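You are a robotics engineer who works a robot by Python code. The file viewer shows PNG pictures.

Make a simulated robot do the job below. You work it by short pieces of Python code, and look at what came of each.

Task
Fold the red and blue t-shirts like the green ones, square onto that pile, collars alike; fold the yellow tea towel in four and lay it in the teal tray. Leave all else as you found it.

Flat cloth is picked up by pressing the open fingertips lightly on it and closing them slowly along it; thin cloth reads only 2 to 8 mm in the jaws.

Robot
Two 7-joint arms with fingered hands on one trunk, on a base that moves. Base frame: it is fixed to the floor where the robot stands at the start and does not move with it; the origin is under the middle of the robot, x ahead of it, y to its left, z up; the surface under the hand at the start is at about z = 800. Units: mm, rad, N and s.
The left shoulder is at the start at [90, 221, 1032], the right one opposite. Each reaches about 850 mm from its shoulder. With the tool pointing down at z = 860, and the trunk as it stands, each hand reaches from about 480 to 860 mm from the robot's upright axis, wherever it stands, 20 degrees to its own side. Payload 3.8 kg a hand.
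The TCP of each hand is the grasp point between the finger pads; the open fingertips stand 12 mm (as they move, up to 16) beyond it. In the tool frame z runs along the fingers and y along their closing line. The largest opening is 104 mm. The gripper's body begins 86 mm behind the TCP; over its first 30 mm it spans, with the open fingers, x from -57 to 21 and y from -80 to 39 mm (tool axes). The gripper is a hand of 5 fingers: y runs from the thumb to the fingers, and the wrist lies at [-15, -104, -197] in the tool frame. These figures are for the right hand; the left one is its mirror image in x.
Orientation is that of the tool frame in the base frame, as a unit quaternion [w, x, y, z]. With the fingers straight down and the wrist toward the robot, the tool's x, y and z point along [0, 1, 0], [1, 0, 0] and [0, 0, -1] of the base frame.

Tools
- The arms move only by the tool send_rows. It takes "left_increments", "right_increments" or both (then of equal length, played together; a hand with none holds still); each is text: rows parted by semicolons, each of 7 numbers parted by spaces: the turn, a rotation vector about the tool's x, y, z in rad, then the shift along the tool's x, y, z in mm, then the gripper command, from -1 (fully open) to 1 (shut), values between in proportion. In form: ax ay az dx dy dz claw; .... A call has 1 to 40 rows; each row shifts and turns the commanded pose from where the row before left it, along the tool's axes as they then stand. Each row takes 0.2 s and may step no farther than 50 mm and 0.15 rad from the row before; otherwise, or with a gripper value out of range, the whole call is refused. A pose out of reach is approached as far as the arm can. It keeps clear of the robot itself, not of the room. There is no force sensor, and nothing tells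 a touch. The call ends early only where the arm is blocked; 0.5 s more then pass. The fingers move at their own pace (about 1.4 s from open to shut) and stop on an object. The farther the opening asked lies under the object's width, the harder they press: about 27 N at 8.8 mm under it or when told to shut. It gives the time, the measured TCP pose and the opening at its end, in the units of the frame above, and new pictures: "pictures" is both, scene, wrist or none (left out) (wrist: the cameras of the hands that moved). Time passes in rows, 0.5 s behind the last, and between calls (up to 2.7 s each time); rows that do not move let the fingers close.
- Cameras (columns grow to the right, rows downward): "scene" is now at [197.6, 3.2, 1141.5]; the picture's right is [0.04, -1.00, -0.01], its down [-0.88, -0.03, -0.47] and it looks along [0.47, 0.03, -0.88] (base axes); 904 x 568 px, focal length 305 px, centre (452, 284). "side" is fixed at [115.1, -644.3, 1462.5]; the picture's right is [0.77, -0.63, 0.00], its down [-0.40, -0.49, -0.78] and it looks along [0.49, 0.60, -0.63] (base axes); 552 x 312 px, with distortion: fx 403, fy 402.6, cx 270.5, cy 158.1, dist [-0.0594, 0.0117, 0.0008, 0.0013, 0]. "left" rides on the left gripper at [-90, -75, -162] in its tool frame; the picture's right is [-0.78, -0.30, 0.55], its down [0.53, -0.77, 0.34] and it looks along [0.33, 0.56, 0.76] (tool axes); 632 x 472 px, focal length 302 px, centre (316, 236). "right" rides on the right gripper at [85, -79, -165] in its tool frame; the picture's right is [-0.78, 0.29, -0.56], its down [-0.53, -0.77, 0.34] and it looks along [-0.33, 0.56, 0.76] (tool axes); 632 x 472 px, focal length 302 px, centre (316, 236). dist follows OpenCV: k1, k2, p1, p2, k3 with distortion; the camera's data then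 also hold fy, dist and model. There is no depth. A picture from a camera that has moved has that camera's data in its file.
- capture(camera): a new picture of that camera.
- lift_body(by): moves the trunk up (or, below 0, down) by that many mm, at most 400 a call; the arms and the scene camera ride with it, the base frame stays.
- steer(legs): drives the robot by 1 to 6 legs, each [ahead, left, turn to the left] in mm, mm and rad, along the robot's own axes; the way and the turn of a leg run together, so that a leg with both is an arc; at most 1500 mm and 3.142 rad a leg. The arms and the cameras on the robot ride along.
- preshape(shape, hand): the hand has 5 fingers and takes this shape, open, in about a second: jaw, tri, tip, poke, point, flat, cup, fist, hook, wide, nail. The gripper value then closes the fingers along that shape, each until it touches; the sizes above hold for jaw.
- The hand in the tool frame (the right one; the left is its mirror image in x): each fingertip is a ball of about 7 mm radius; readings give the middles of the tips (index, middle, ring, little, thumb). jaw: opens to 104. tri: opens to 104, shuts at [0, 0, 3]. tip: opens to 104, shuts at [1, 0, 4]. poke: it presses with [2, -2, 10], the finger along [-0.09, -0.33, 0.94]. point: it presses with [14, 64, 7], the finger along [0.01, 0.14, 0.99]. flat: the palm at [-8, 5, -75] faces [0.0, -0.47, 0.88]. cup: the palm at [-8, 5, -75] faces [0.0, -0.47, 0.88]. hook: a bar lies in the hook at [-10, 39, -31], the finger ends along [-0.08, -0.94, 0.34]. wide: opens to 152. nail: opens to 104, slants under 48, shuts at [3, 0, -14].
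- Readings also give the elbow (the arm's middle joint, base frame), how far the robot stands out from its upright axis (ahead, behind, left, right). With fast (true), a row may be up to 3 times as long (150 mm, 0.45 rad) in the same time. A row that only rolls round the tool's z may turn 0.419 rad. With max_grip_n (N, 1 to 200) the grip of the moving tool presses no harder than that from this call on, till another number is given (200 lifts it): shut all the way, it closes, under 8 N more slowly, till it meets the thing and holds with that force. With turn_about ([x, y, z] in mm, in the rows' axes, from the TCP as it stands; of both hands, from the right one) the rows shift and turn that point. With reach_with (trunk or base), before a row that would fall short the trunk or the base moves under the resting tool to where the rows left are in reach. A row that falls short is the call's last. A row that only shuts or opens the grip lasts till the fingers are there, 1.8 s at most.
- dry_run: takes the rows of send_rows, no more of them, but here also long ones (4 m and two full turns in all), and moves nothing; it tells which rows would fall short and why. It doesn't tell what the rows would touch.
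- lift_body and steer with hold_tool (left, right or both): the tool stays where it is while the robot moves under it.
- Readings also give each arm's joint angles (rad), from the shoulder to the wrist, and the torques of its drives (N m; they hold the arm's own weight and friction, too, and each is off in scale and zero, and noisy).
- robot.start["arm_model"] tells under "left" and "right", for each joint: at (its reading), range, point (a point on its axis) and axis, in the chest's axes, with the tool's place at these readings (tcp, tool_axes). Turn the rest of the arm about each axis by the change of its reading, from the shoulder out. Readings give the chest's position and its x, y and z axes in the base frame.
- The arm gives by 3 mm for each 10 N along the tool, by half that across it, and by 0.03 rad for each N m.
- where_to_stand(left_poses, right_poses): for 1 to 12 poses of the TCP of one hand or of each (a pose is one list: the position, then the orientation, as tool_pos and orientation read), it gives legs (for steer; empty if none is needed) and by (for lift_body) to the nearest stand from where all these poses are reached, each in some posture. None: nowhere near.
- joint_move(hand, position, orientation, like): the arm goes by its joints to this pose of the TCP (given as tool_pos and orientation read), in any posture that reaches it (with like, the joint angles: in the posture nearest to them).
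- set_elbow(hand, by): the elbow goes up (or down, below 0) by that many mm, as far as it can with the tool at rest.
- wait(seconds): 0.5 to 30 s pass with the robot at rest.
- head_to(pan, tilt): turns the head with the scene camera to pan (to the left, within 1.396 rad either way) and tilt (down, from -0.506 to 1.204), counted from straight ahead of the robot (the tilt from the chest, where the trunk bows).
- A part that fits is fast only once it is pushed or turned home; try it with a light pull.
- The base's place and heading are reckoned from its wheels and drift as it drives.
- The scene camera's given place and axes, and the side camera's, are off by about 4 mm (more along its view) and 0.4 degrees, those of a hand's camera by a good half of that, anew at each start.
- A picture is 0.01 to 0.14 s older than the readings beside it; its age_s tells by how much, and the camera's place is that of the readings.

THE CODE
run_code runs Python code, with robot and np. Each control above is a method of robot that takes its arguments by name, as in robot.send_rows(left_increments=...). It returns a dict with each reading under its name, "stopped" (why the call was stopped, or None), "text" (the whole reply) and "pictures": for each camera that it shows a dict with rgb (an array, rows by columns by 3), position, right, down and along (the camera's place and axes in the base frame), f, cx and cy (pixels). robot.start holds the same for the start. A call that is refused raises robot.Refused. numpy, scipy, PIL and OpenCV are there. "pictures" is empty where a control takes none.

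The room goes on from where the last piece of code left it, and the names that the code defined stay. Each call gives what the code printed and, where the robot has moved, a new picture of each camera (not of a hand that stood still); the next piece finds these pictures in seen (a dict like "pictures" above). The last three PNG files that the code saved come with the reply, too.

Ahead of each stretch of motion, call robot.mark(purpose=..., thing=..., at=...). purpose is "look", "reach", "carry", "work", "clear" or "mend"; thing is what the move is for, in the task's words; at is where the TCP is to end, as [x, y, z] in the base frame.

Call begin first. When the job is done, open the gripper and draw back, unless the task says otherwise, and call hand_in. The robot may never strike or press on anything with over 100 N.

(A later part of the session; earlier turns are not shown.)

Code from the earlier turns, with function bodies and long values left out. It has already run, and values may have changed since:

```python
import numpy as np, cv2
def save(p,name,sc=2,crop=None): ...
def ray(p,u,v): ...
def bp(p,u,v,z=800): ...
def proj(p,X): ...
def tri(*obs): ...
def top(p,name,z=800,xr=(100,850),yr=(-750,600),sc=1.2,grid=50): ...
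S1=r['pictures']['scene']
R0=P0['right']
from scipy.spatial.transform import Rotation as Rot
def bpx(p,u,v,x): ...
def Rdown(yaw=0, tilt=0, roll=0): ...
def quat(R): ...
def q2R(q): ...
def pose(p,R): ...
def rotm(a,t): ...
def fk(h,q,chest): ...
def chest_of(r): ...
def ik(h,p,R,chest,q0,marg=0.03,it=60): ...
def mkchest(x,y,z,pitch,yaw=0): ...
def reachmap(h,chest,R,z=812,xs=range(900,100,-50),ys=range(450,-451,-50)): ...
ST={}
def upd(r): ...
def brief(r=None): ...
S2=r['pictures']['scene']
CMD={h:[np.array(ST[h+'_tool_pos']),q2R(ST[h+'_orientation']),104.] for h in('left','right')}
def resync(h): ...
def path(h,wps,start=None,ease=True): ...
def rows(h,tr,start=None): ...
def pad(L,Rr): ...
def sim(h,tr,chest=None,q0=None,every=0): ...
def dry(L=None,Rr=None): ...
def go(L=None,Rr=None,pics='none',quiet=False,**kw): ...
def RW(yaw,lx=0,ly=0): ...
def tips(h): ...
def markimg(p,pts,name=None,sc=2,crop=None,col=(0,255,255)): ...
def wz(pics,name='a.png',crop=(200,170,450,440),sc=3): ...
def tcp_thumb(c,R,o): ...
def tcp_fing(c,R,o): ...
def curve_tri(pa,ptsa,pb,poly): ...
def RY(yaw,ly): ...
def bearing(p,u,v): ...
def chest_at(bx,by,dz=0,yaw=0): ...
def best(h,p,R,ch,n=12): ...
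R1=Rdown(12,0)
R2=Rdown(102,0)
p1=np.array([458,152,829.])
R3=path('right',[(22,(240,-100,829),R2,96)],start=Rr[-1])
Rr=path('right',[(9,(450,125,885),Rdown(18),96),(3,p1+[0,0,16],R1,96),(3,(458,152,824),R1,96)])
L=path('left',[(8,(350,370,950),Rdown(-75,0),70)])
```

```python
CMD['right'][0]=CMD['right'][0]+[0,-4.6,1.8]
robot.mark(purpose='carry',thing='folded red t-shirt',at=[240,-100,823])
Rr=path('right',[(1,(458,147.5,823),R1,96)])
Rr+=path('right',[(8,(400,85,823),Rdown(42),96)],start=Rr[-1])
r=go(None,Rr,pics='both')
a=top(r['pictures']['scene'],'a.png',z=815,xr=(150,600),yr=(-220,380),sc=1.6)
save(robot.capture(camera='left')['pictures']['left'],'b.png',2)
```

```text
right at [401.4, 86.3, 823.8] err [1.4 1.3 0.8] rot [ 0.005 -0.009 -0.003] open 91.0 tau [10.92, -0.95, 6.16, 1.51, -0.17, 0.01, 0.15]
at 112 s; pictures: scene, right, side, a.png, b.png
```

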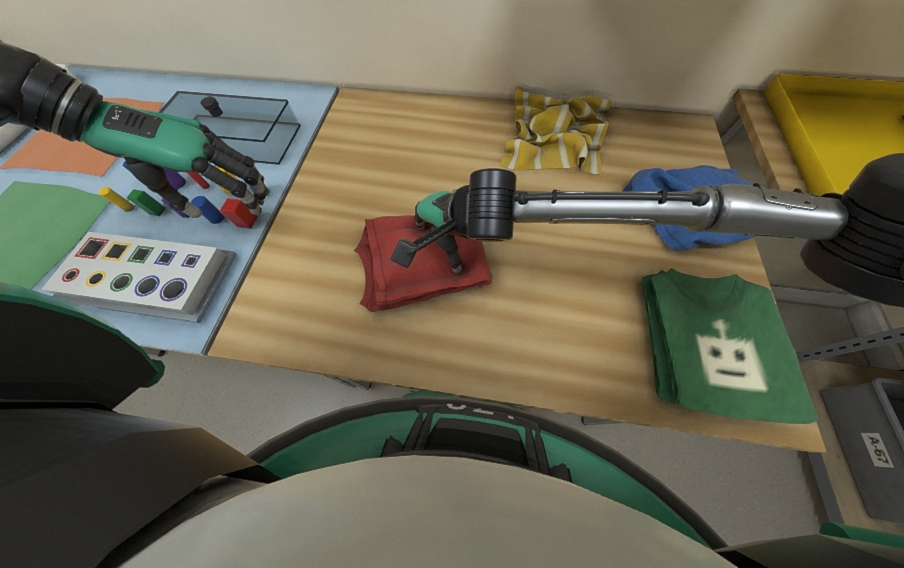

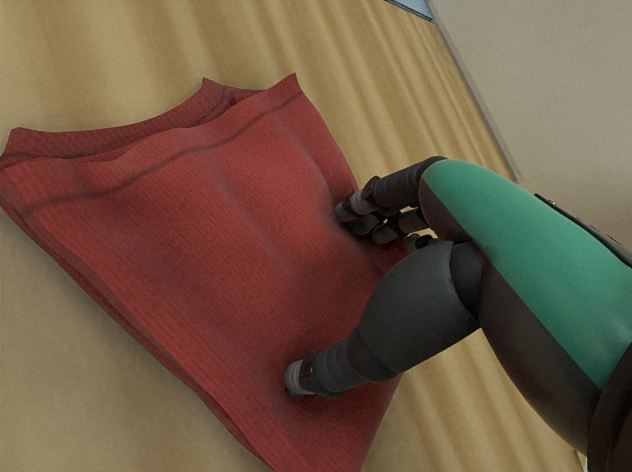

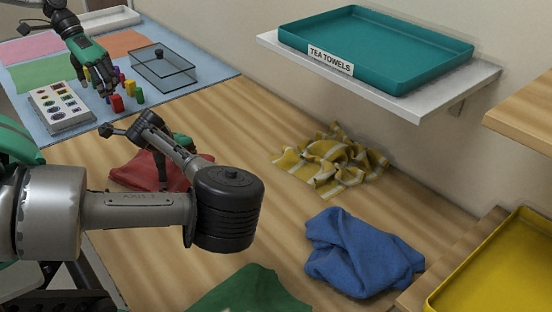

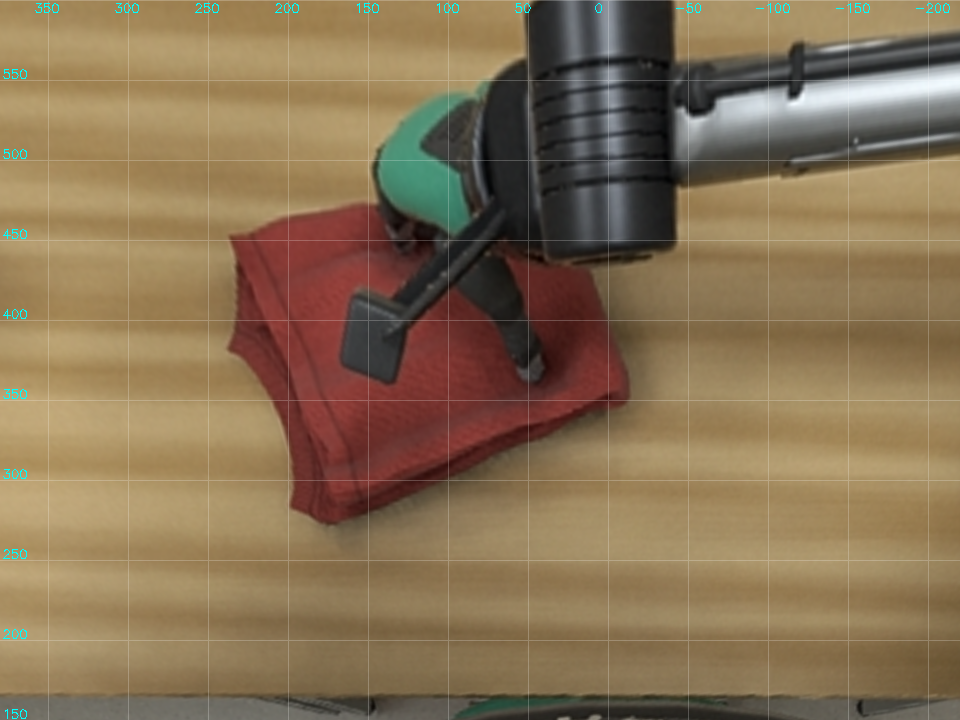

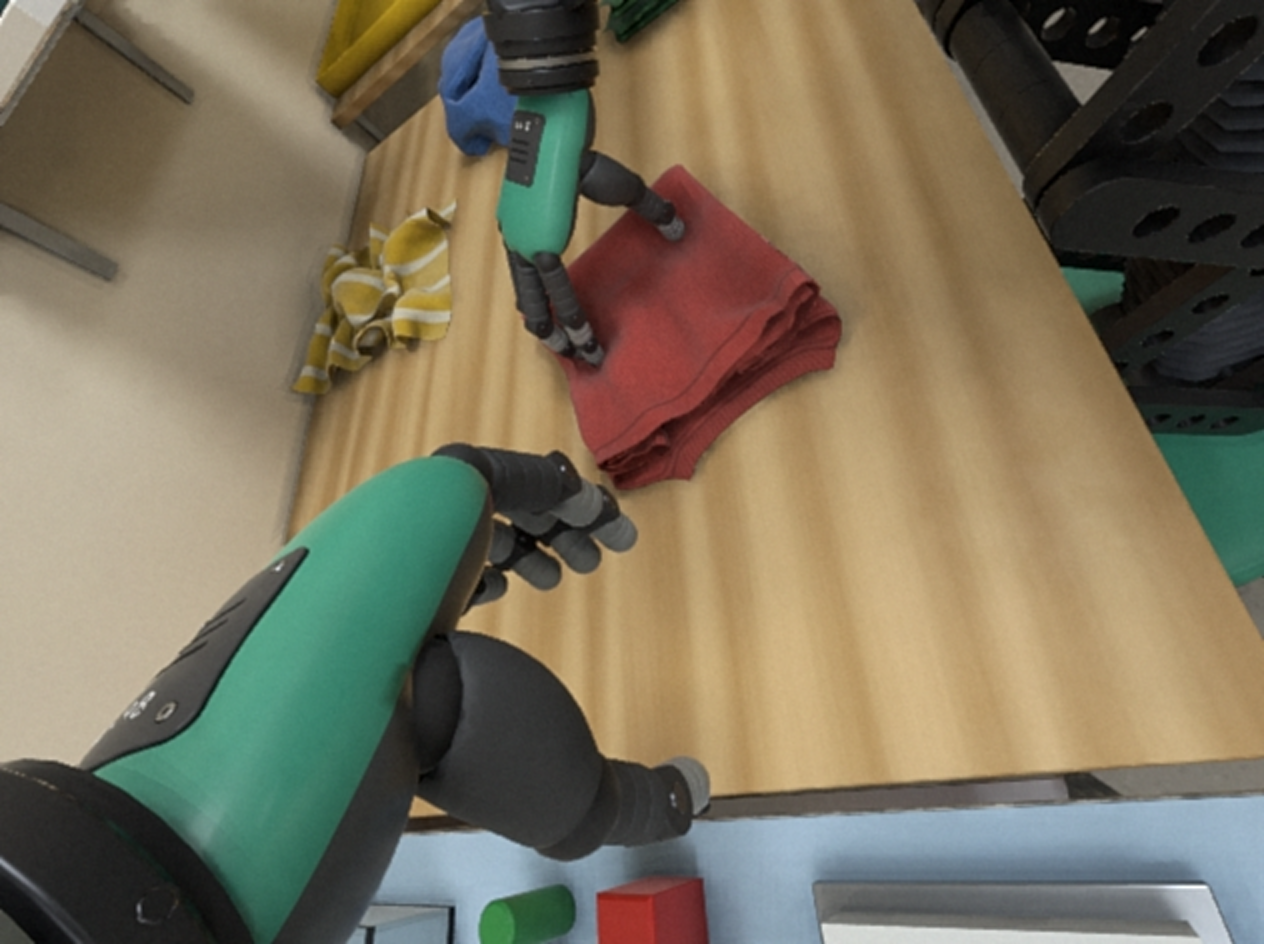

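```python
Rr=path('right',[(1,(400,85,821),Rdown(42),96)])
Rr+=path('right',[(13,(310,-50,821),Rdown(100),96)],start=Rr[-1])
sim('right',Rr)
r=go(None,Rr,pics='both')
a=top(r['pictures']['scene'],'a.png',z=815,xr=(100,550),yr=(-270,280),sc=1.8)
save(robot.capture(camera='left')['pictures']['left'],'b.png',4,crop=(260,0,520,200))
```

```text
right sim bad [] min elbow z 1075 q end [ 1.63  0.92 -2.    2.18  1.68 -0.65 -0.69]
right at [311.1, -47.3, 822.8] err [1.1 2.7 1.8] rot [ 0.011 -0.007 -0.006] open 92.5 tau [8.77, -0.03, 4.48, 1.45, 0.14, -0.21, 0.13]
at 116 s; pictures: scene, right, side, a.png, b.png
```

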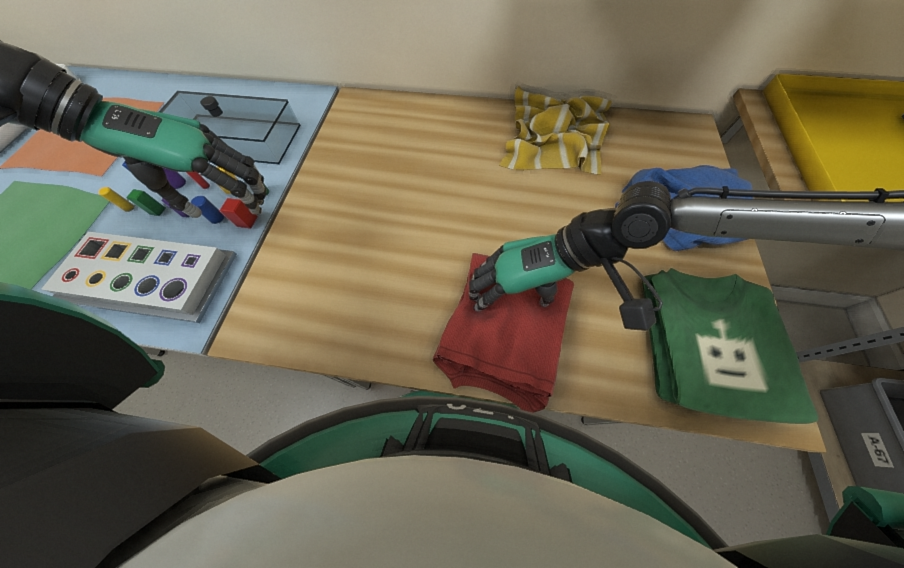

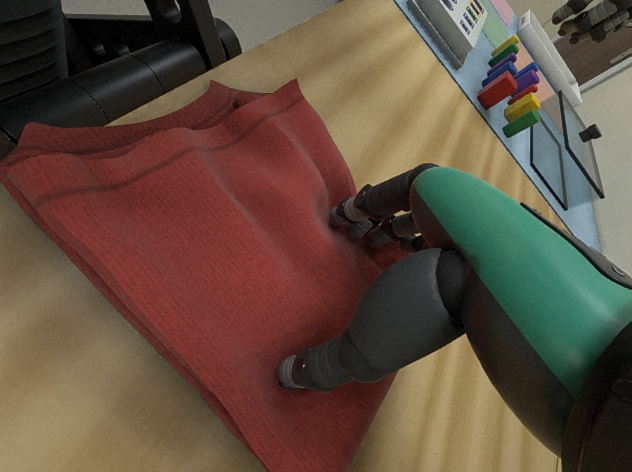

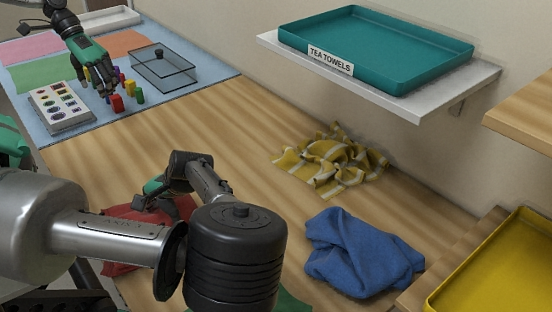

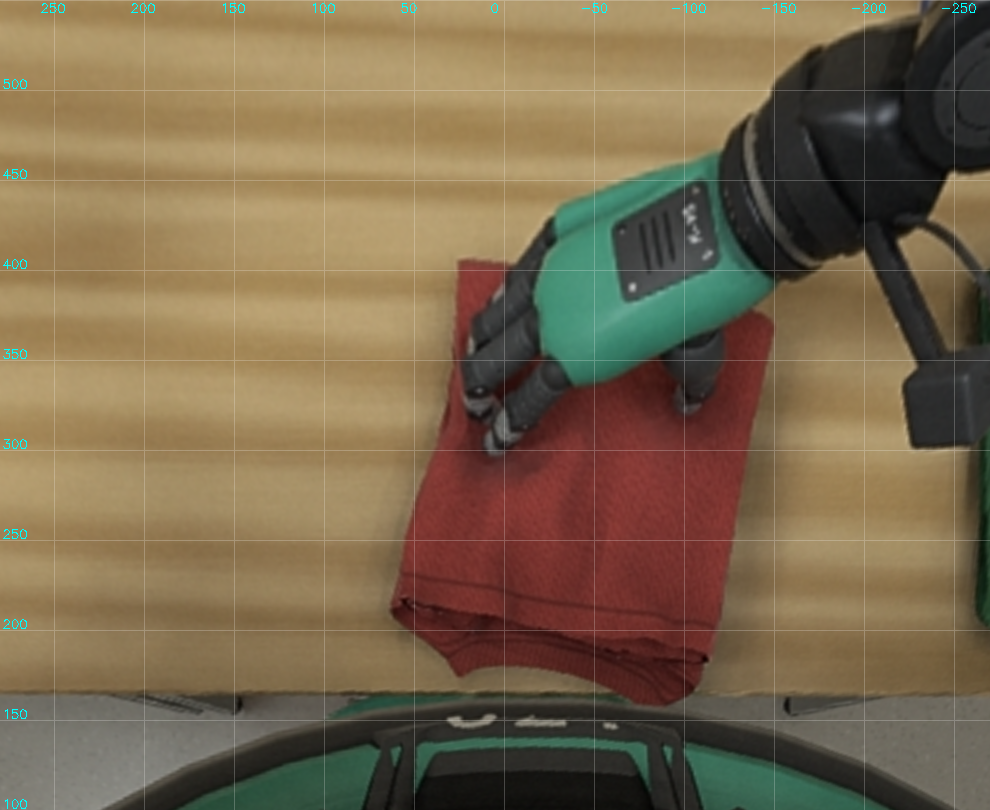

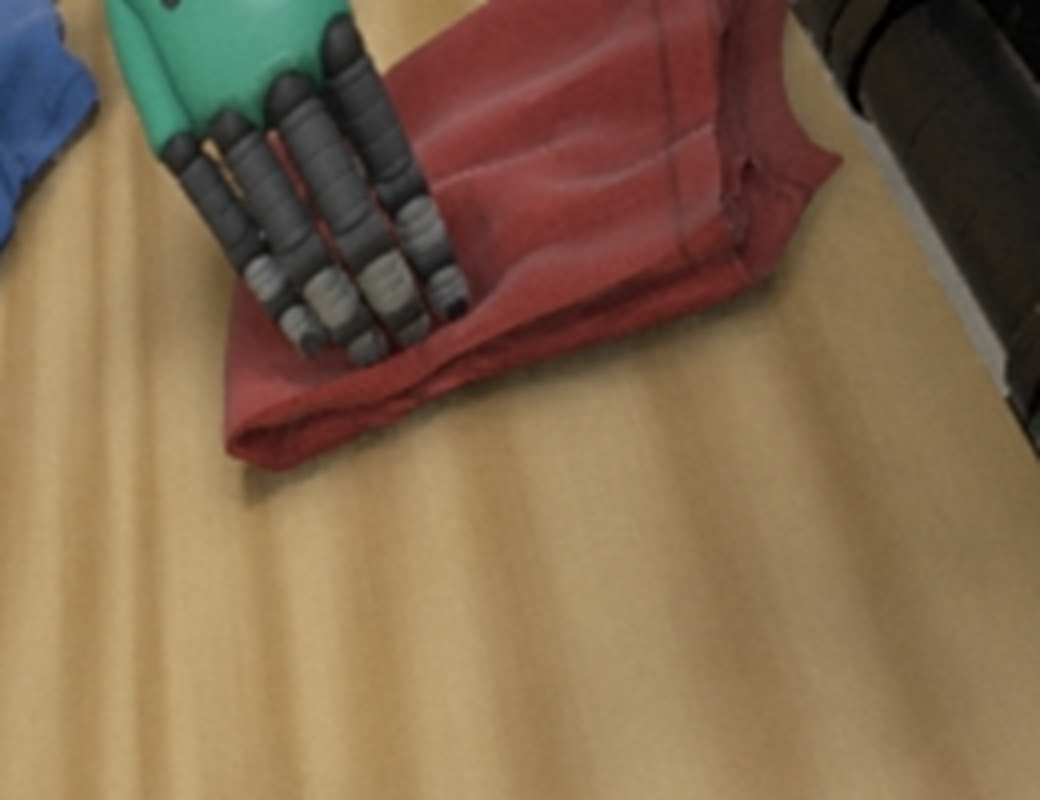

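```python
Rr=path('right',[(8,(250,-88,821),Rdown(113),96)])
sim('right',Rr)
r=go(None,Rr,pics='both')
a=top(r['pictures']['scene'],'a.png',z=815,xr=(50,450),yr=(-270,180),sc=1.8)
print(ST['stands out'])
```

```text
right sim bad [] min elbow z 1142 q end [ 1.61  1.08 -2.03  2.32  1.72 -0.76 -0.97]
right at [251.1, -85.2, 822.6] err [1.1 2.8 1.6] rot [ 0.009 -0.006 -0.005] open 92.1 tau [6.35, 0.01, 3.61, 1.45, 0.23, -0.46, 0.13]
[420.0, 320.0, 560.0, 540.0]
at 119 s; pictures: scene, right, side, a.png
```

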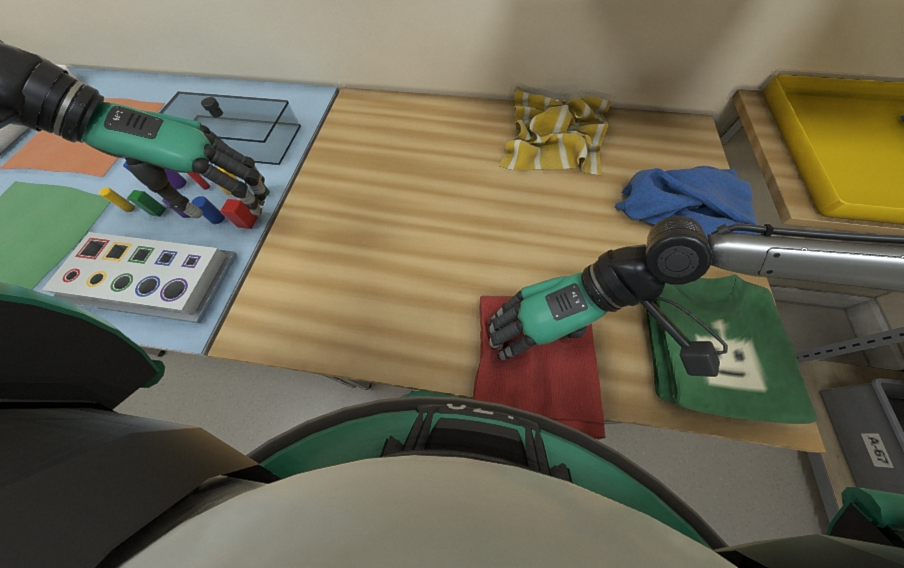

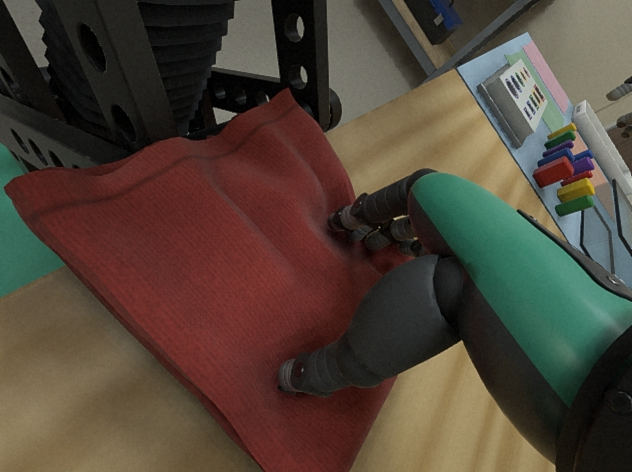

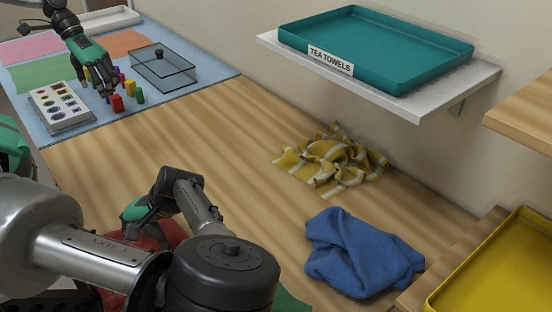

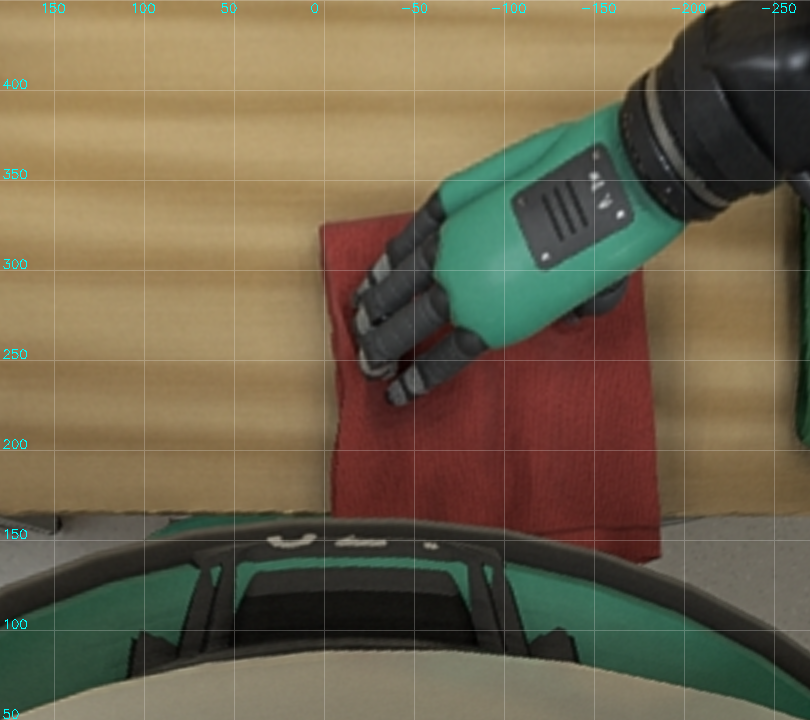

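```python
Rr=path('right',[(3,(242,-88,821),Rdown(110.5),96)])
r=go(None,Rr,quiet=True)
robot.mark(purpose='clear',thing='folded red t-shirt',at=[270,-150,920])
Rr=path('right',[(3,(242,-90,865),Rdown(110),96),(6,(300,-160,920),Rdown(70,10),70)])
r=go(None,Rr)
robot.mark(purpose='reach',thing='folded red t-shirt, open end',at=[140,-150,812])
r=robot.steer(legs=[[-340,-90,0]]); brief(r)
for h in CMD: resync(h)
r=robot.head_to(pan=-0.1,tilt=0.72); upd(r)
a=top(r['pictures']['scene'],'a.png',z=805,xr=(50,450),yr=(-500,100),sc=1.8)
```

```text
right at [252.9, -99.2, 886.3] err [-47.1  60.8 -33.7] rot [-0.119  0.002  0.466] open 84.7 tau [5.71, 0.65, 4.82, 1.95, 0.31, 0.4, 0.11]
t 124.8 stopped None base [-336.9, -87.5, -0.007] chest [-334.4, -91.3, 1173.5] [0.9932, -0.0055, -0.1166]
left [14.9, 276.5, 951.2] [0.001, 0.992, 0.128, 0.002] open 70.7 elb [-304.0, 408.1, 1262.0] q [0.506, 1.953, -0.686, 1.986, 2.508, -1.012, -1.468] tau [5.38, 11.38, 7.22, -2.39, 0.7, 0.38, -0.04]
right [-86.8, -192.2, 886.6] [0.005, -0.056, 0.998, 0.029] open 85.5 elb [-202.9, -591.1, 1157.9] q [1.691, 1.342, -1.953, 2.508, 1.707, -0.754, -0.728] tau [6.09, 0.18, 4.96, 1.63, 0.31, 0.49, 0.17]
at 126 s; pictures: scene, right, left, side, a.png
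```

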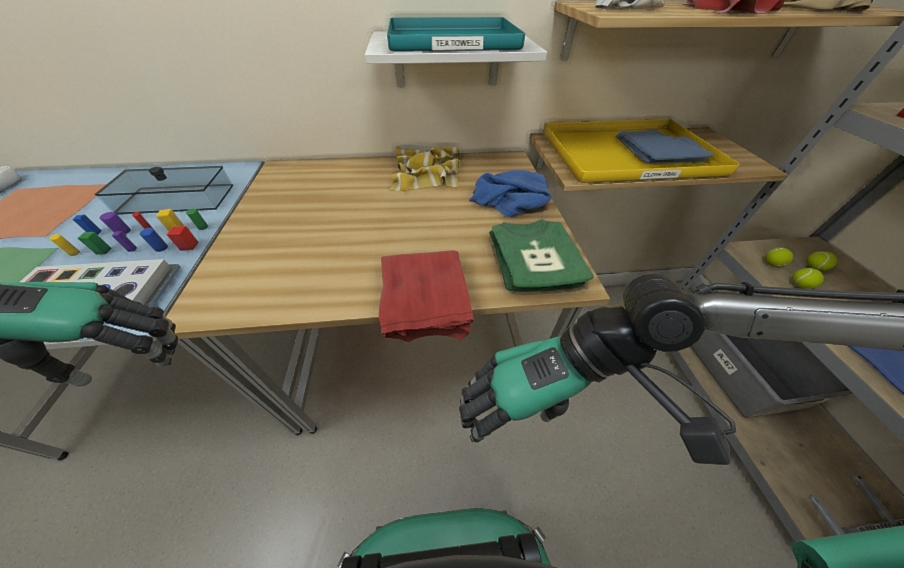

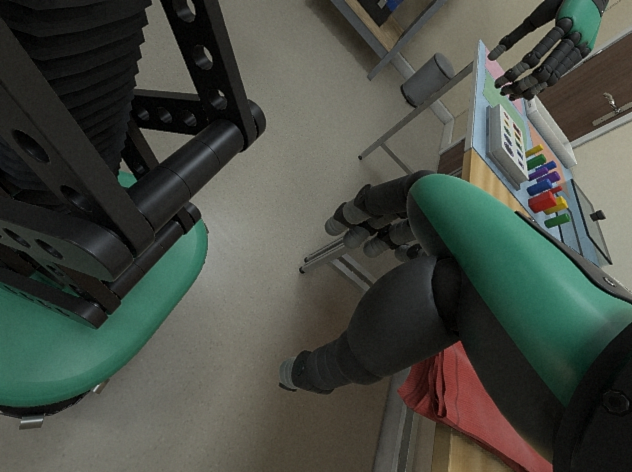

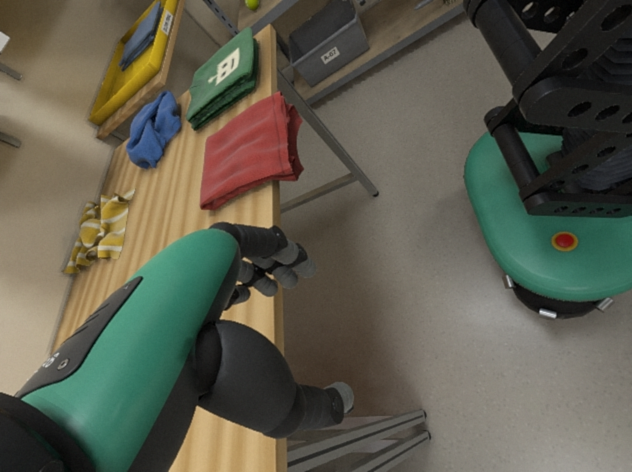

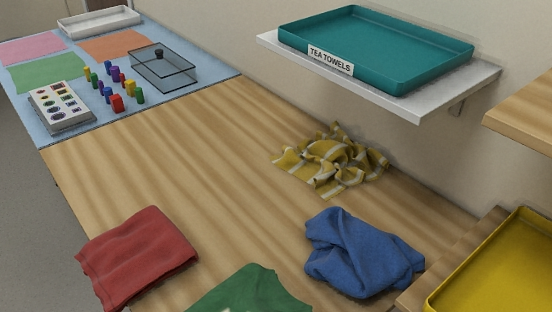

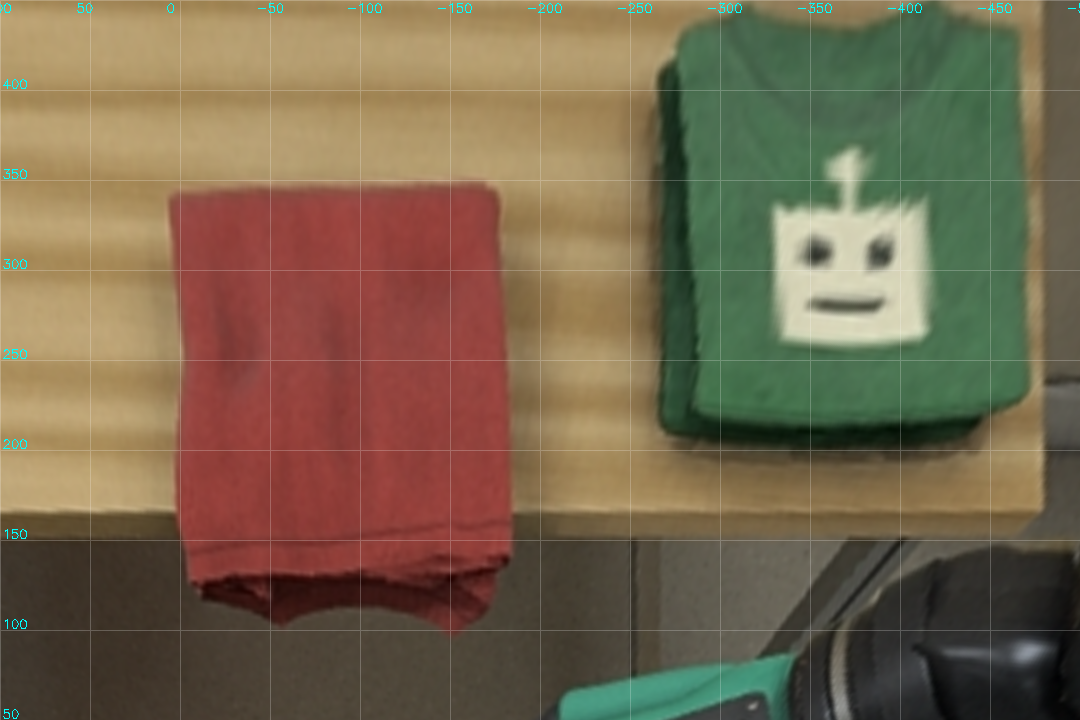

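```python
Sx=seen['scene']; Lx=seen['left']
save(Sx,'a.png',9,crop=(365,290,490,350))
save(Lx,'b.png',9,crop=(250,80,320,195))
save(seen['right'],'c.png',8,crop=(385,330,500,450))
```

```text
at 126 s; pictures: a.png, b.png, c.png
```

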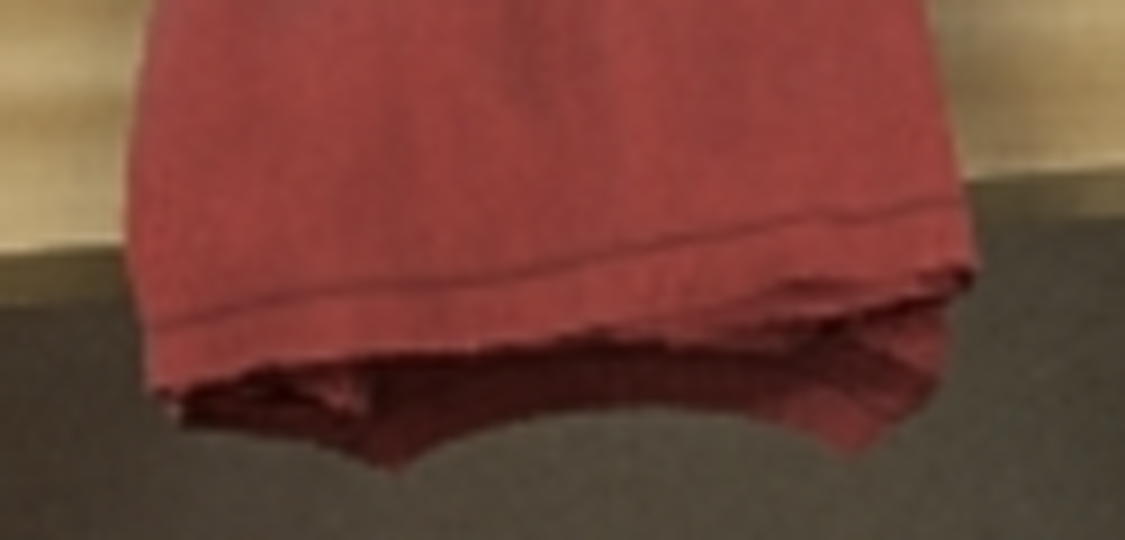

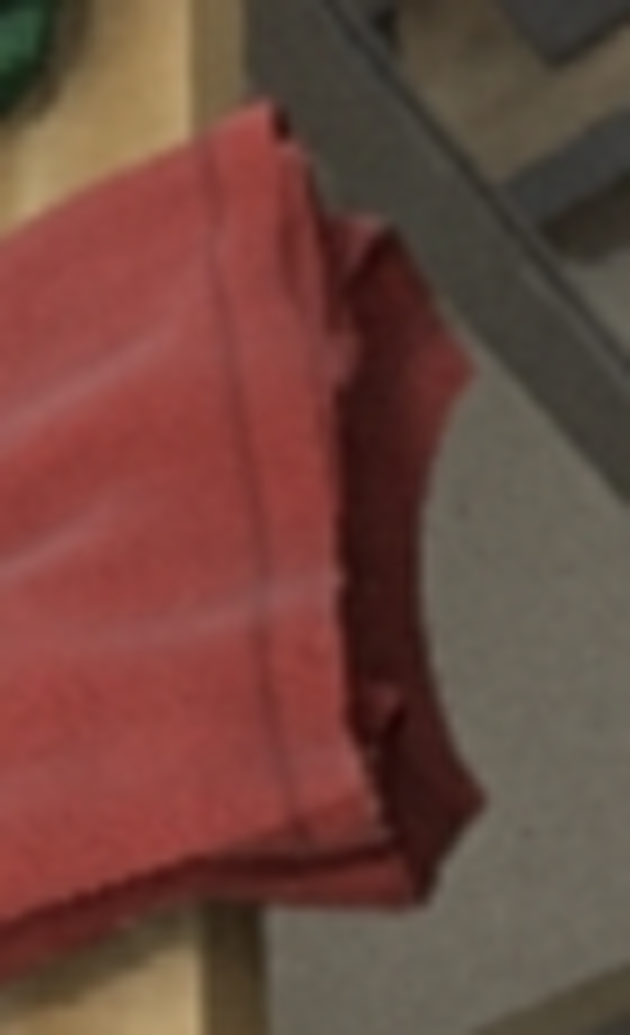

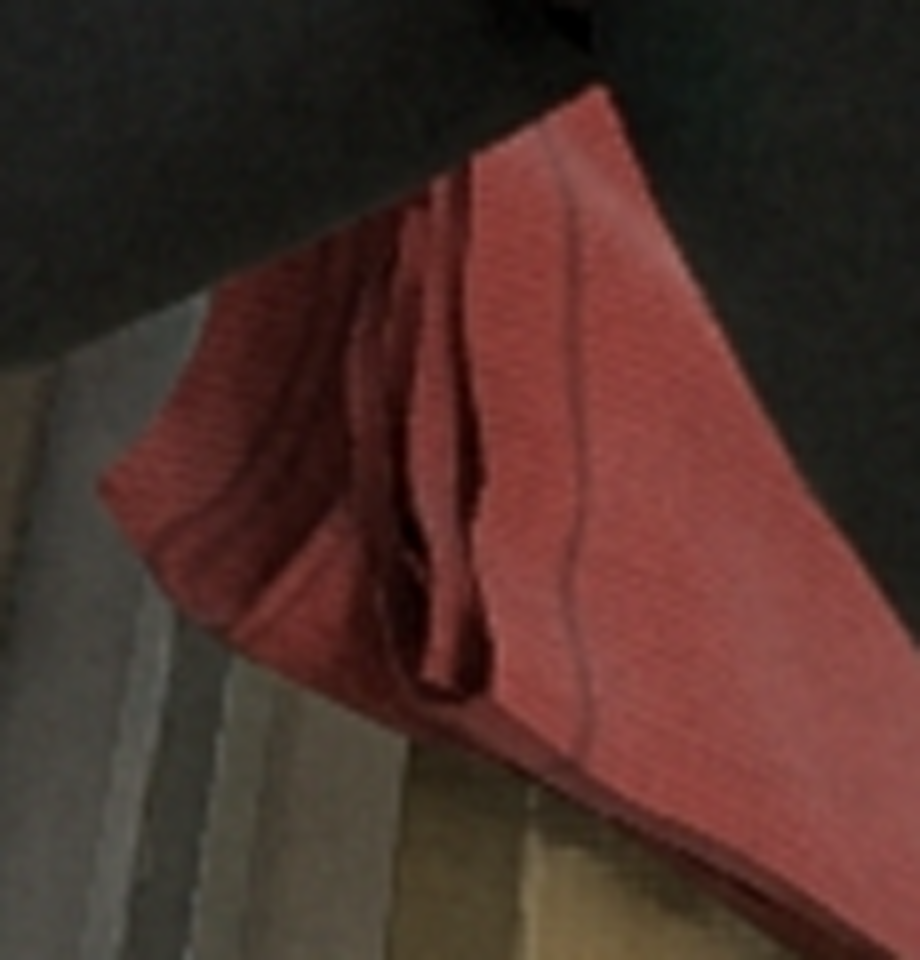

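```python
Rx=seen['right']
def px(crop,sc,x,y): return (crop[0]+(x+.5)/sc-.5,crop[1]+(y+.5)/sc-.5)
A=lambda x,y:(Sx,*px((365,290),9,x,y)); B=lambda x,y:(Lx,*px((250,80),9,x,y)); C=lambda x,y:(Rx,*px((385,330),8,x,y))
print('collar L',tri(A(395,474),B(488,800)))
print('collar R',tri(A(850,464),B(475,372),C(96,487)))
print('shoulder L',tri(A(180,428),B(425,905)))
print('shoulder R',tri(A(940,383),B(385,220),C(230,640)))
print('hem L',tri(A(150,388),B(385,835)))
print('hem R',tri(A(978,268),B(268,100),C(492,695)))
print('edge',bp(*A(60,250),801),bp(*B(195,930),801),bp(*C(530,800),801))
```

```text
collar L (array([140.5, -51.2, 750.5]), [array([-0.2, -2.3]), array([ 2.6, -0.3])])
collar R (array([ 126. , -156.2,  755.9]), [array([ 0.4, -0.8]), array([4.9, 0.8]), array([6.7, 2.8])])
shoulder L (array([139. ,  -6.5, 778.4]), [array([-0.2, -2.1]), array([ 2.5, -0.2])])
shoulder R (array([ 127. , -175.9,  784.3]), [array([ 0.5, -0.6]), array([5.1, 1.3]), array([8.2, 3.2])])
hem L (array([132.4,  -4.2, 801.9]), [array([-0.1, -1.3]), array([ 1.5, -0.1])])
hem R (array([ 131.1, -180.3,  820.2]), [array([-0.7, -0.2]), array([4.3, 0.9]), array([8., 5.])])
edge [168.33030204  17.20574302 801.        ] [181.02620707  -7.72594831 801.        ] [ 153.92363733 -179.8351386   801.        ]
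at 126 s; pictures: none, as the robot has not moved
```

```python
def go(L=None,Rr=None,pics='none',quiet=False,**kw):
    L,Rr=pad(L,Rr); n=len(L or Rr)
    for h,tr in(('left',L),('right',Rr)):
        if tr:
            mx=rows(h,tr)[1]; k=3 if kw.get('fast') else 1
            assert mx[0]<=50*k and mx[1]<=0.15*k,(h,mx)
    for a in range(0,n,40):
        k2=dict(kw)
        for h,tr in(('left',L),('right',Rr)):
            if tr: k2[h+'_increments']=rows(h,tr[a:a+40])[0]
        if pics!='none' and a+40>=n: k2['pictures']=pics
        r=upd(robot.send_rows(**k2)); off=False
        for h,tr in(('left',L),('right',Rr)):
            if tr:
                e=tr[a:a+40][-1]; CMD[h]=[np.array(e[0],float),e[1],e[2]]
                off|=np.linalg.norm(np.array(ST[h+'_tool_pos'])-e[0])>12
        extra=[l for l in r['text'].split('\n') if not l.startswith(('t:','left_','right_','trunk tr','robot x','stands','chest','head'))]
        if extra: print('NOTE',extra)
        if r['stopped'] or off:
            print('STOPPED/OFF',r['stopped'],[(h,ST[h+'_tool_pos']) for h in CMD]); 
            raise RuntimeError('stopped')
    if not quiet:
        for h,tr in(('left',L),('right',Rr)):
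            if tr: print(h,'at',ST[h+'_tool_pos'],'err',(np.array(ST[h+'_tool_pos'])-CMD[h][0]).round(1),'rot',Rot.from_matrix(q2R(ST[h+'_orientation'])@CMD[h][1].T).as_rotvec().round(3),'open',ST[h+'_opening'],'tau',ST[h+'_joint torques'])
    return r
def RS(h,lx,lean=25): return RW(0,lx,-lean if h=='left' else lean)
YG={'left':-30,'right':-158}
T1={};T2={};T3={}
for h in YG:
    R=RS(h,68); y=YG[h]; sg=1 if h=='left' else -1
    pre=tcp_thumb((85,y+sg*28,738),R,98); ins=tcp_thumb((150,y,738),R,98)
    T1[h]=path(h,[(15,pre,R,98),(4,ins,R,98)])
    T2[h]=path(h,[(8,tcp_thumb((151,y,808),R,0),R,0)],start=T1[h][-1])
    T3[h]=path(h,[(7,(170,y,930),RS(h,40),0),(9,(215,y,1095),RS(h,5),0)],start=T2[h][-1])
    sim(h,T1[h]+T2[h]+T3[h],every=4)
dry(*[T1[h]+T2[h]+T3[h] for h in YG])
```

```text
0 [ 15. 250. 933.] [ 0.55  1.95 -0.79  2.07  2.56 -0.85 -1.5 ] elb [-309.  409. 1259.] wr [ -13.  367. 1121.]
4 [ 27. 154. 867.] [ 1.11  1.77 -1.61  2.22  2.83 -0.36 -1.87] elb [-315.  423. 1183.] wr [ -64.  303. 1006.]
8 [ 52.  77. 820.] [ 1.99  1.87 -2.54  2.36  2.83 -0.11 -1.92] elb [-351.  414. 1125.] wr [-99. 252. 987.]
12 [ 85.  20. 795.] [ 1.25  0.86 -2.38  1.86  1.75  1.39 -0.55] elb [-114.  337. 1061.] wr [-102.  142.  796.]
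16 [132. -17. 791.] [ 1.1   0.63 -2.22  1.62  1.86  1.54 -0.5 ] elb [ -94.  283. 1017.] wr [-67.  80. 759.]
20 [165. -29. 796.] [ 1.13  0.59 -2.19  1.55  1.9   1.48 -0.47] elb [ -83.  271. 1019.] wr [-34.  68. 764.]
24 [155. -29. 811.] [ 1.15  0.63 -2.19  1.64  1.9   1.49 -0.52] elb [ -85.  281. 1027.] wr [-44.  68. 779.]
28 [155. -29. 847.] [ 1.28  0.75 -2.18  1.88  2.04  1.35 -0.61] elb [ -87.  311. 1061.] wr [-46.  68. 843.]
32 [167. -30. 913.] [ 1.52  0.92 -2.1   2.18  2.5   1.07 -0.79] elb [-100.  347. 1122.] wr [-28.  67. 964.]
36 [182. -30. 983.] [ 2.21  0.82 -2.54  2.24  2.83  0.83 -0.49] elb [ -96.  332. 1253.] wr [   8.   92. 1052.]
40 [ 203.  -30. 1057.] [ 2.42  0.72 -2.54  1.9   2.83  0.11 -0.11] elb [-103.  309. 1305.] wr [ 118.  120. 1150.]
left sim bad [(6, np.float64(0.083)), (7, np.float64(0.189)), (8, np.float64(0.294)), (9, np.float64(0.395)), (10, np.float64(0.493)), (35, np.float64(0.062)), (36, np.float64(0.124)), (37, np.float64(0.185)), (38, np.float64(0.243)), (39, np.float64(0.293)), (40, np.float64(0.323)), (41, np.float64(0.327))] min elbow z 1016 q end [ 2.71  0.55 -2.53  1.93  1.69 -0.4   1.41]
0 [ -77. -192.  875.] [ 1.67  1.39 -2.01  2.48  1.71 -0.62 -0.8 ] elb [-218. -595. 1155.] wr [ -62. -322. 1056.]
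4 [ -32. -192.  837.] [ 1.1   1.47 -1.77  2.37  2.48 -0.1  -1.76] elb [-251. -600. 1132.] wr [ -92. -362.  969.]
8 [  19. -191.  808.] [-0.37  0.93 -0.35  2.14  2.83 -0.26 -2.41] elb [-357. -541.  996.] wr [-109. -362.  874.]
12 [  75. -189.  793.] [-0.38  0.35 -0.22  1.85  2.83 -0.51 -2.6 ] elb [-401. -405.  912.] wr [-107. -319.  791.]
16 [ 135. -177.  791.] [-0.22  0.06 -0.16  1.61  2.83 -0.62 -2.66] elb [-364. -325.  884.] wr [ -64. -274.  759.]
20 [ 165. -159.  796.] [-0.13  0.03 -0.19  1.55  2.81 -0.58 -2.67] elb [-337. -314.  879.] wr [ -34. -256.  764.]
24 [ 155. -159.  811.] [-0.17  0.04 -0.19  1.64  2.81 -0.54 -2.66] elb [-351. -317.  881.] wr [ -44. -256.  779.]
28 [ 155. -159.  847.] [-0.21  0.13 -0.25  1.88  2.81 -0.21 -2.55] elb [-361. -342.  885.] wr [ -46. -256.  843.]
32 [ 167. -158.  913.] [ 0.03  0.51 -0.46  2.18  2.83  0.48 -2.12] elb [-292. -444.  907.] wr [ -28. -255.  964.]
36 [ 182. -158.  983.] [ 2.21  0.83 -2.54  2.24  2.83  0.81 -0.49] elb [-102. -516. 1253.] wr [   8. -279. 1054.]
40 [ 203. -158. 1057.] [ 2.42  0.72 -2.54  1.89  2.83  0.09 -0.11] elb [-108. -492. 1306.] wr [ 117. -307. 1153.]
right sim bad [(0, np.float64(0.014)), (35, np.float64(0.056)), (36, np.float64(0.118)), (37, np.float64(0.179)), (38, np.float64(0.237)), (39, np.float64(0.286)), (40, np.float64(0.315)), (41, np.float64(0.318))] min elbow z 878 q end [ 2.71  0.56 -2.53  1.92  1.71 -0.39  1.37]
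left 40 max step [43.752  0.206]
right 40 max step [36.39   0.232]
left hand would fall short: row 7, 8, 9, 10, 11, 12, 13, 14, 15, 16, 17, 18, 19, 20, 21, 22, 23, 24, 25, 26, 27, 28, 29, 30, 31, 32, 33, 34, 35, 36, 37, 38, 39, 40 (row 7: joint 3, 5 at its end (1 is at the shoulder); short by 17.0 mm and 0.07 rad; another posture of the arm reaches the last pose; with reach_with the robot looks for a place from which the rows are in reach)
right hand would fall short: row 33, 34, 35, 36, 37, 38, 39, 40 (row 33: joint 5 at its end (1 is at the shoulder); short by 4.0 mm and 0.017 rad; another posture of the arm reaches the last pose; with reach_with the robot looks for a place from which the rows are in reach)
left fingertips at the last pose, as now bent (base frame): [[258.0, -36.0, 1098.0], [259.0, -21.0, 1090.0], [260.0, -5.0, 1086.0], [259.0, 14.0, 1093.0], [174.0, -31.0, 1089.0]]
right fingertips at the last pose, as now bent (base frame): [[265.0, -150.0, 1098.0], [265.0, -166.0, 1090.0], [266.0, -181.0, 1087.0], [266.0, -203.0, 1094.0], [166.0, -156.0, 1088.0]]
at 126 s; pictures: scene, side
```

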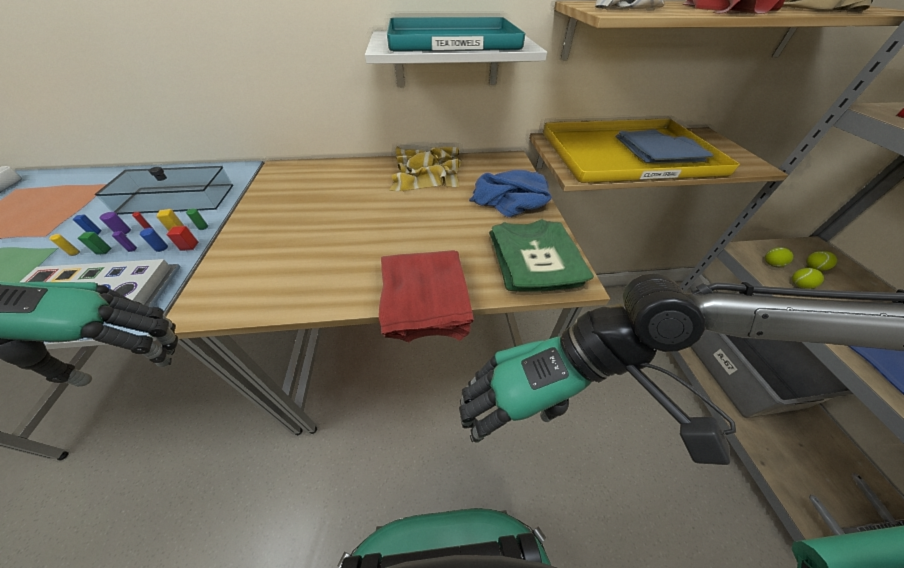

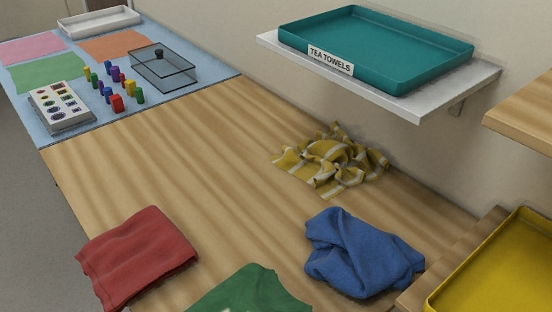

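```python
ch=chest_of(ST)
for h in YG:
    p,R,_=T1[h][14]
    print(h)
    seenq=[]
    rs=np.random.RandomState(1)
    for k in range(30):
        q0=np.array([0.1,0.3,-0.6,1.7,-0.3,0.6,0.8])+rs.randn(7)*[.4,.3,.5,.1,.6,.1,.6]
        q,e,pts=ik(h,p,R,ch,q0)
        if e<2e-3 and q[5]>0: seenq.append((pts[3][2],q,pts[3]))
    seenq.sort(key=lambda a:a[0])
    for a in seenq[::4]: print(a[1].round(2),a[2].round())
    q=seenq[len(seenq)//3][1]
    sim(h,T1[h][14:]+T2[h]+T3[h],q0=q,every=3)
```

```text
left
[-0.33  0.08 -0.15  1.69 -0.29  0.65  0.46] [-391.  149.  893.]
[-0.32  0.1  -0.17  1.69 -0.25  0.64  0.43] [-390.  154.  893.]
[-0.32  0.12 -0.19  1.69 -0.2   0.64  0.39] [-389.  161.  893.]
[-0.31  0.15 -0.22  1.69 -0.13  0.63  0.34] [-386.  169.  894.]
[-0.3   0.18 -0.24  1.69 -0.06  0.63  0.29] [-384.  177.  894.]
[-0.34 -0.09 -0.02  1.69 -0.61  0.71  0.67] [-395.  104.  895.]
[-0.25  0.33 -0.38  1.69  0.27  0.64  0.06] [-368.  216.  899.]
[-0.16  0.5  -0.57  1.69  0.63  0.72 -0.19] [-340.  257.  909.]
0 [104.  -1. 791.] [-0.34  0.   -0.1   1.69 -0.44  0.67  0.56] elb [-394.  129.  894.] wr [-95.  96. 759.]
3 [150. -24. 791.] [-0.18 -0.04 -0.12  1.57 -0.45  0.63  0.54] elb [-351.  116.  882.] wr [-49.  73. 759.]
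6 [165. -29. 796.] [-0.14 -0.05 -0.13  1.55 -0.46  0.6   0.55] elb [-338.  113.  880.] wr [-34.  68. 764.]
9 [158. -29. 807.] [-0.18 -0.04 -0.14  1.62 -0.46  0.57  0.56] elb [-349.  116.  881.] wr [-41.  68. 775.]
12 [152. -29. 816.] [-0.21 -0.03 -0.15  1.67 -0.47  0.55  0.56] elb [-357.  118.  883.] wr [-47.  68. 784.]
15 [158. -30. 863.] [-0.2   0.16 -0.28  1.98 -0.47  0.05  0.77] elb [-356.  170.  885.] wr [-43.  67. 873.]
18 [167. -30. 913.] [-0.01  0.43 -0.41  2.18 -0.24 -0.47  0.88] elb [-300.  241.  897.] wr [-28.  67. 964.]
21 [178. -30. 965.] [ 0.27  0.52 -0.45  2.27  0.1  -0.9   0.86] elb [-227.  265.  917.] wr [  -3.   67. 1055.]
24 [ 192.  -30. 1019.] [ 0.57  0.47 -0.43  2.21  0.39 -1.28  0.83] elb [-150.  252.  943.] wr [  33.   67. 1144.]
27 [ 209.  -30. 1076.] [ 0.88  0.37 -0.41  2.02  0.6  -1.6   0.84] elb [-81. 224. 989.] wr [  79.   67. 1230.]
left sim bad [] min elbow z 879 q end [ 0.98  0.34 -0.4   1.93  0.65 -1.68  0.84]
right
[-0.32  0.06 -0.13  1.69 -0.35  0.66  0.51] [-393. -326.  893.]
[-0.32  0.1  -0.16  1.69 -0.28  0.65  0.46] [-392. -335.  893.]
[-0.33 -0.   -0.08  1.69 -0.47  0.68  0.6 ] [-395. -309.  893.]
[-0.31  0.14 -0.19  1.69 -0.19  0.64  0.4 ] [-389. -346.  893.]
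[-0.33 -0.07 -0.03  1.69 -0.6   0.71  0.68] [-395. -291.  894.]
[-0.29  0.24 -0.28  1.69  0.03  0.63  0.24] [-381. -373.  896.]
[-0.25  0.35 -0.38  1.69  0.27  0.65  0.07] [-369. -401.  900.]
[-0.15  0.51 -0.57  1.69  0.63  0.72 -0.17] [-342. -442.  910.]
0 [ 104. -187.  791.] [-0.31  0.13 -0.19  1.69 -0.2   0.64  0.41] elb [-390. -345.  893.] wr [ -95. -284.  759.]
3 [ 152. -168.  791.] [-0.16  0.09 -0.22  1.57 -0.21  0.6   0.41] elb [-346. -331.  881.] wr [ -47. -265.  759.]
6 [ 165. -159.  796.] [-0.12  0.07 -0.23  1.55 -0.22  0.57  0.4 ] elb [-334. -326.  879.] wr [ -34. -256.  764.]
9 [ 158. -159.  807.] [-0.15  0.08 -0.23  1.62 -0.22  0.54  0.4 ] elb [-345. -328.  880.] wr [ -42. -256.  775.]
12 [ 152. -159.  816.] [-0.18  0.09 -0.23  1.67 -0.22  0.52  0.41] elb [-353. -330.  882.] wr [ -48. -256.  784.]
15 [ 158. -158.  863.] [-0.19  0.2  -0.29  1.97 -0.2   0.05  0.53] elb [-355. -360.  886.] wr [ -44. -255.  873.]
18 [ 167. -158.  913.] [-0.05  0.33 -0.34  2.18 -0.06 -0.44  0.61] elb [-316. -396.  889.] wr [ -28. -255.  964.]
21 [ 178. -158.  965.] [ 0.19  0.37 -0.35  2.26  0.15 -0.91  0.64] elb [-247. -408.  896.] wr [  -3. -255. 1055.]
24 [ 192. -158. 1019.] [ 0.5   0.31 -0.33  2.21  0.35 -1.34  0.67] elb [-164. -394.  920.] wr [  33. -255. 1144.]
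27 [ 209. -158. 1076.] [ 0.83  0.23 -0.31  2.01  0.5  -1.67  0.7 ] elb [ -87. -370.  970.] wr [  79. -255. 1230.]
right sim bad [] min elbow z 878 q end [ 0.93  0.2  -0.3   1.92  0.54 -1.75  0.72]
at 126 s; pictures: none, as the robot has not moved
```

```python
def jline(h,q1,q0=None,chest=None,n=8):
    q0=np.array(q0 if q0 is not None else ST[h+'_joint angles']); chest=chest or chest_of(ST)
    for u in np.linspace(0,1,n+1):
        p,R,pts,ax=fk(h,q0+(q1-q0)*u,chest); sg=-1 if h=='left' else 1
        print('%.2f tcp'%u,p.round(),'cam',(p+R@[88*sg,-77,-163]).round(),'wr',pts[5].round(),'elb',pts[3].round())
QL={}
PRE={'left':np.array([70,30,810.]),'right':np.array([70,-215,810.])}
for h in YG:
    q,e,pts=ik(h,PRE[h],RS(h,62),ch,[-0.25,0.33,-0.38,1.69,0.27,0.64,0.06]); QL[h]=q; print(h,q.round(2),e)
    jline(h,q)
```

```text
left [-0.44  0.43 -0.28  1.93  0.33  0.51  0.08] 0.0005595237230992865
0.00 tcp [ 16. 277. 951.] cam [ -89.  330. 1114.] wr [   3.  383. 1148.] elb [-304.  408. 1263.]
0.12 tcp [ 48. 257. 885.] cam [ -68.  293. 1045.] wr [  18.  353. 1085.] elb [-278.  420. 1212.]
0.25 tcp [ 77. 224. 831.] cam [-55. 251. 980.] wr [  20.  320. 1025.] elb [-264.  422. 1157.]
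0.38 tcp [100. 181. 793.] cam [-50. 204. 925.] wr [ 11. 286. 970.] elb [-263.  414. 1100.]
0.50 tcp [115. 137. 773.] cam [-52. 156. 883.] wr [ -7. 251. 922.] elb [-275.  396. 1046.]
0.62 tcp [120.  98. 768.] cam [-60. 112. 855.] wr [-32. 218. 881.] elb [-299.  369.  999.]
0.75 tcp [115.  68. 776.] cam [-75.  74. 840.] wr [-62. 185. 847.] elb [-332.  334.  962.]
0.88 tcp [ 98.  47. 792.] cam [-98.  44. 832.] wr [-95. 155. 819.] elb [-371.  292.  937.]
1.00 tcp [ 70.  30. 810.] cam [-130.   19.  829.] wr [-131.  127.  799.] elb [-411.  244.  926.]
right [-0.44  0.44 -0.29  1.92  0.33  0.51  0.09] 0.0005715143059670465
0.00 tcp [ -86. -192.  886.] cam [-166. -288. 1044.] wr [ -61. -305. 1077.] elb [-203. -591. 1158.]
0.12 tcp [ -51. -148.  878.] cam [-150. -256. 1015.] wr [ -49. -284. 1055.] elb [-177. -578. 1132.]
0.25 tcp [-21. -96. 883.] cam [-137. -219.  992.] wr [ -41. -261. 1032.] elb [-162. -562. 1092.]
0.38 tcp [  6. -51. 900.] cam [-125. -182.  976.] wr [ -37. -242. 1008.] elb [-164. -543. 1045.]
0.50 tcp [ 37. -27. 920.] cam [-113. -153.  964.] wr [ -34. -230.  981.] elb [-185. -523.  997.]
0.62 tcp [ 70. -34. 929.] cam [-100. -138.  949.] wr [ -36. -230.  947.] elb [-224. -500.  956.]
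0.75 tcp [ 97. -73. 914.] cam [ -91. -143.  923.] wr [ -47. -244.  904.] elb [-278. -477.  927.]
0.88 tcp [ 102. -137.  872.] cam [ -96. -166.  882.] wr [ -75. -272.  853.] elb [-343. -453.  916.]
1.00 tcp [  70. -215.  810.] cam [-130. -204.  829.] wr [-131. -312.  799.] elb [-412. -428.  926.]
at 126 s; pictures: none, as the robot has not moved
```

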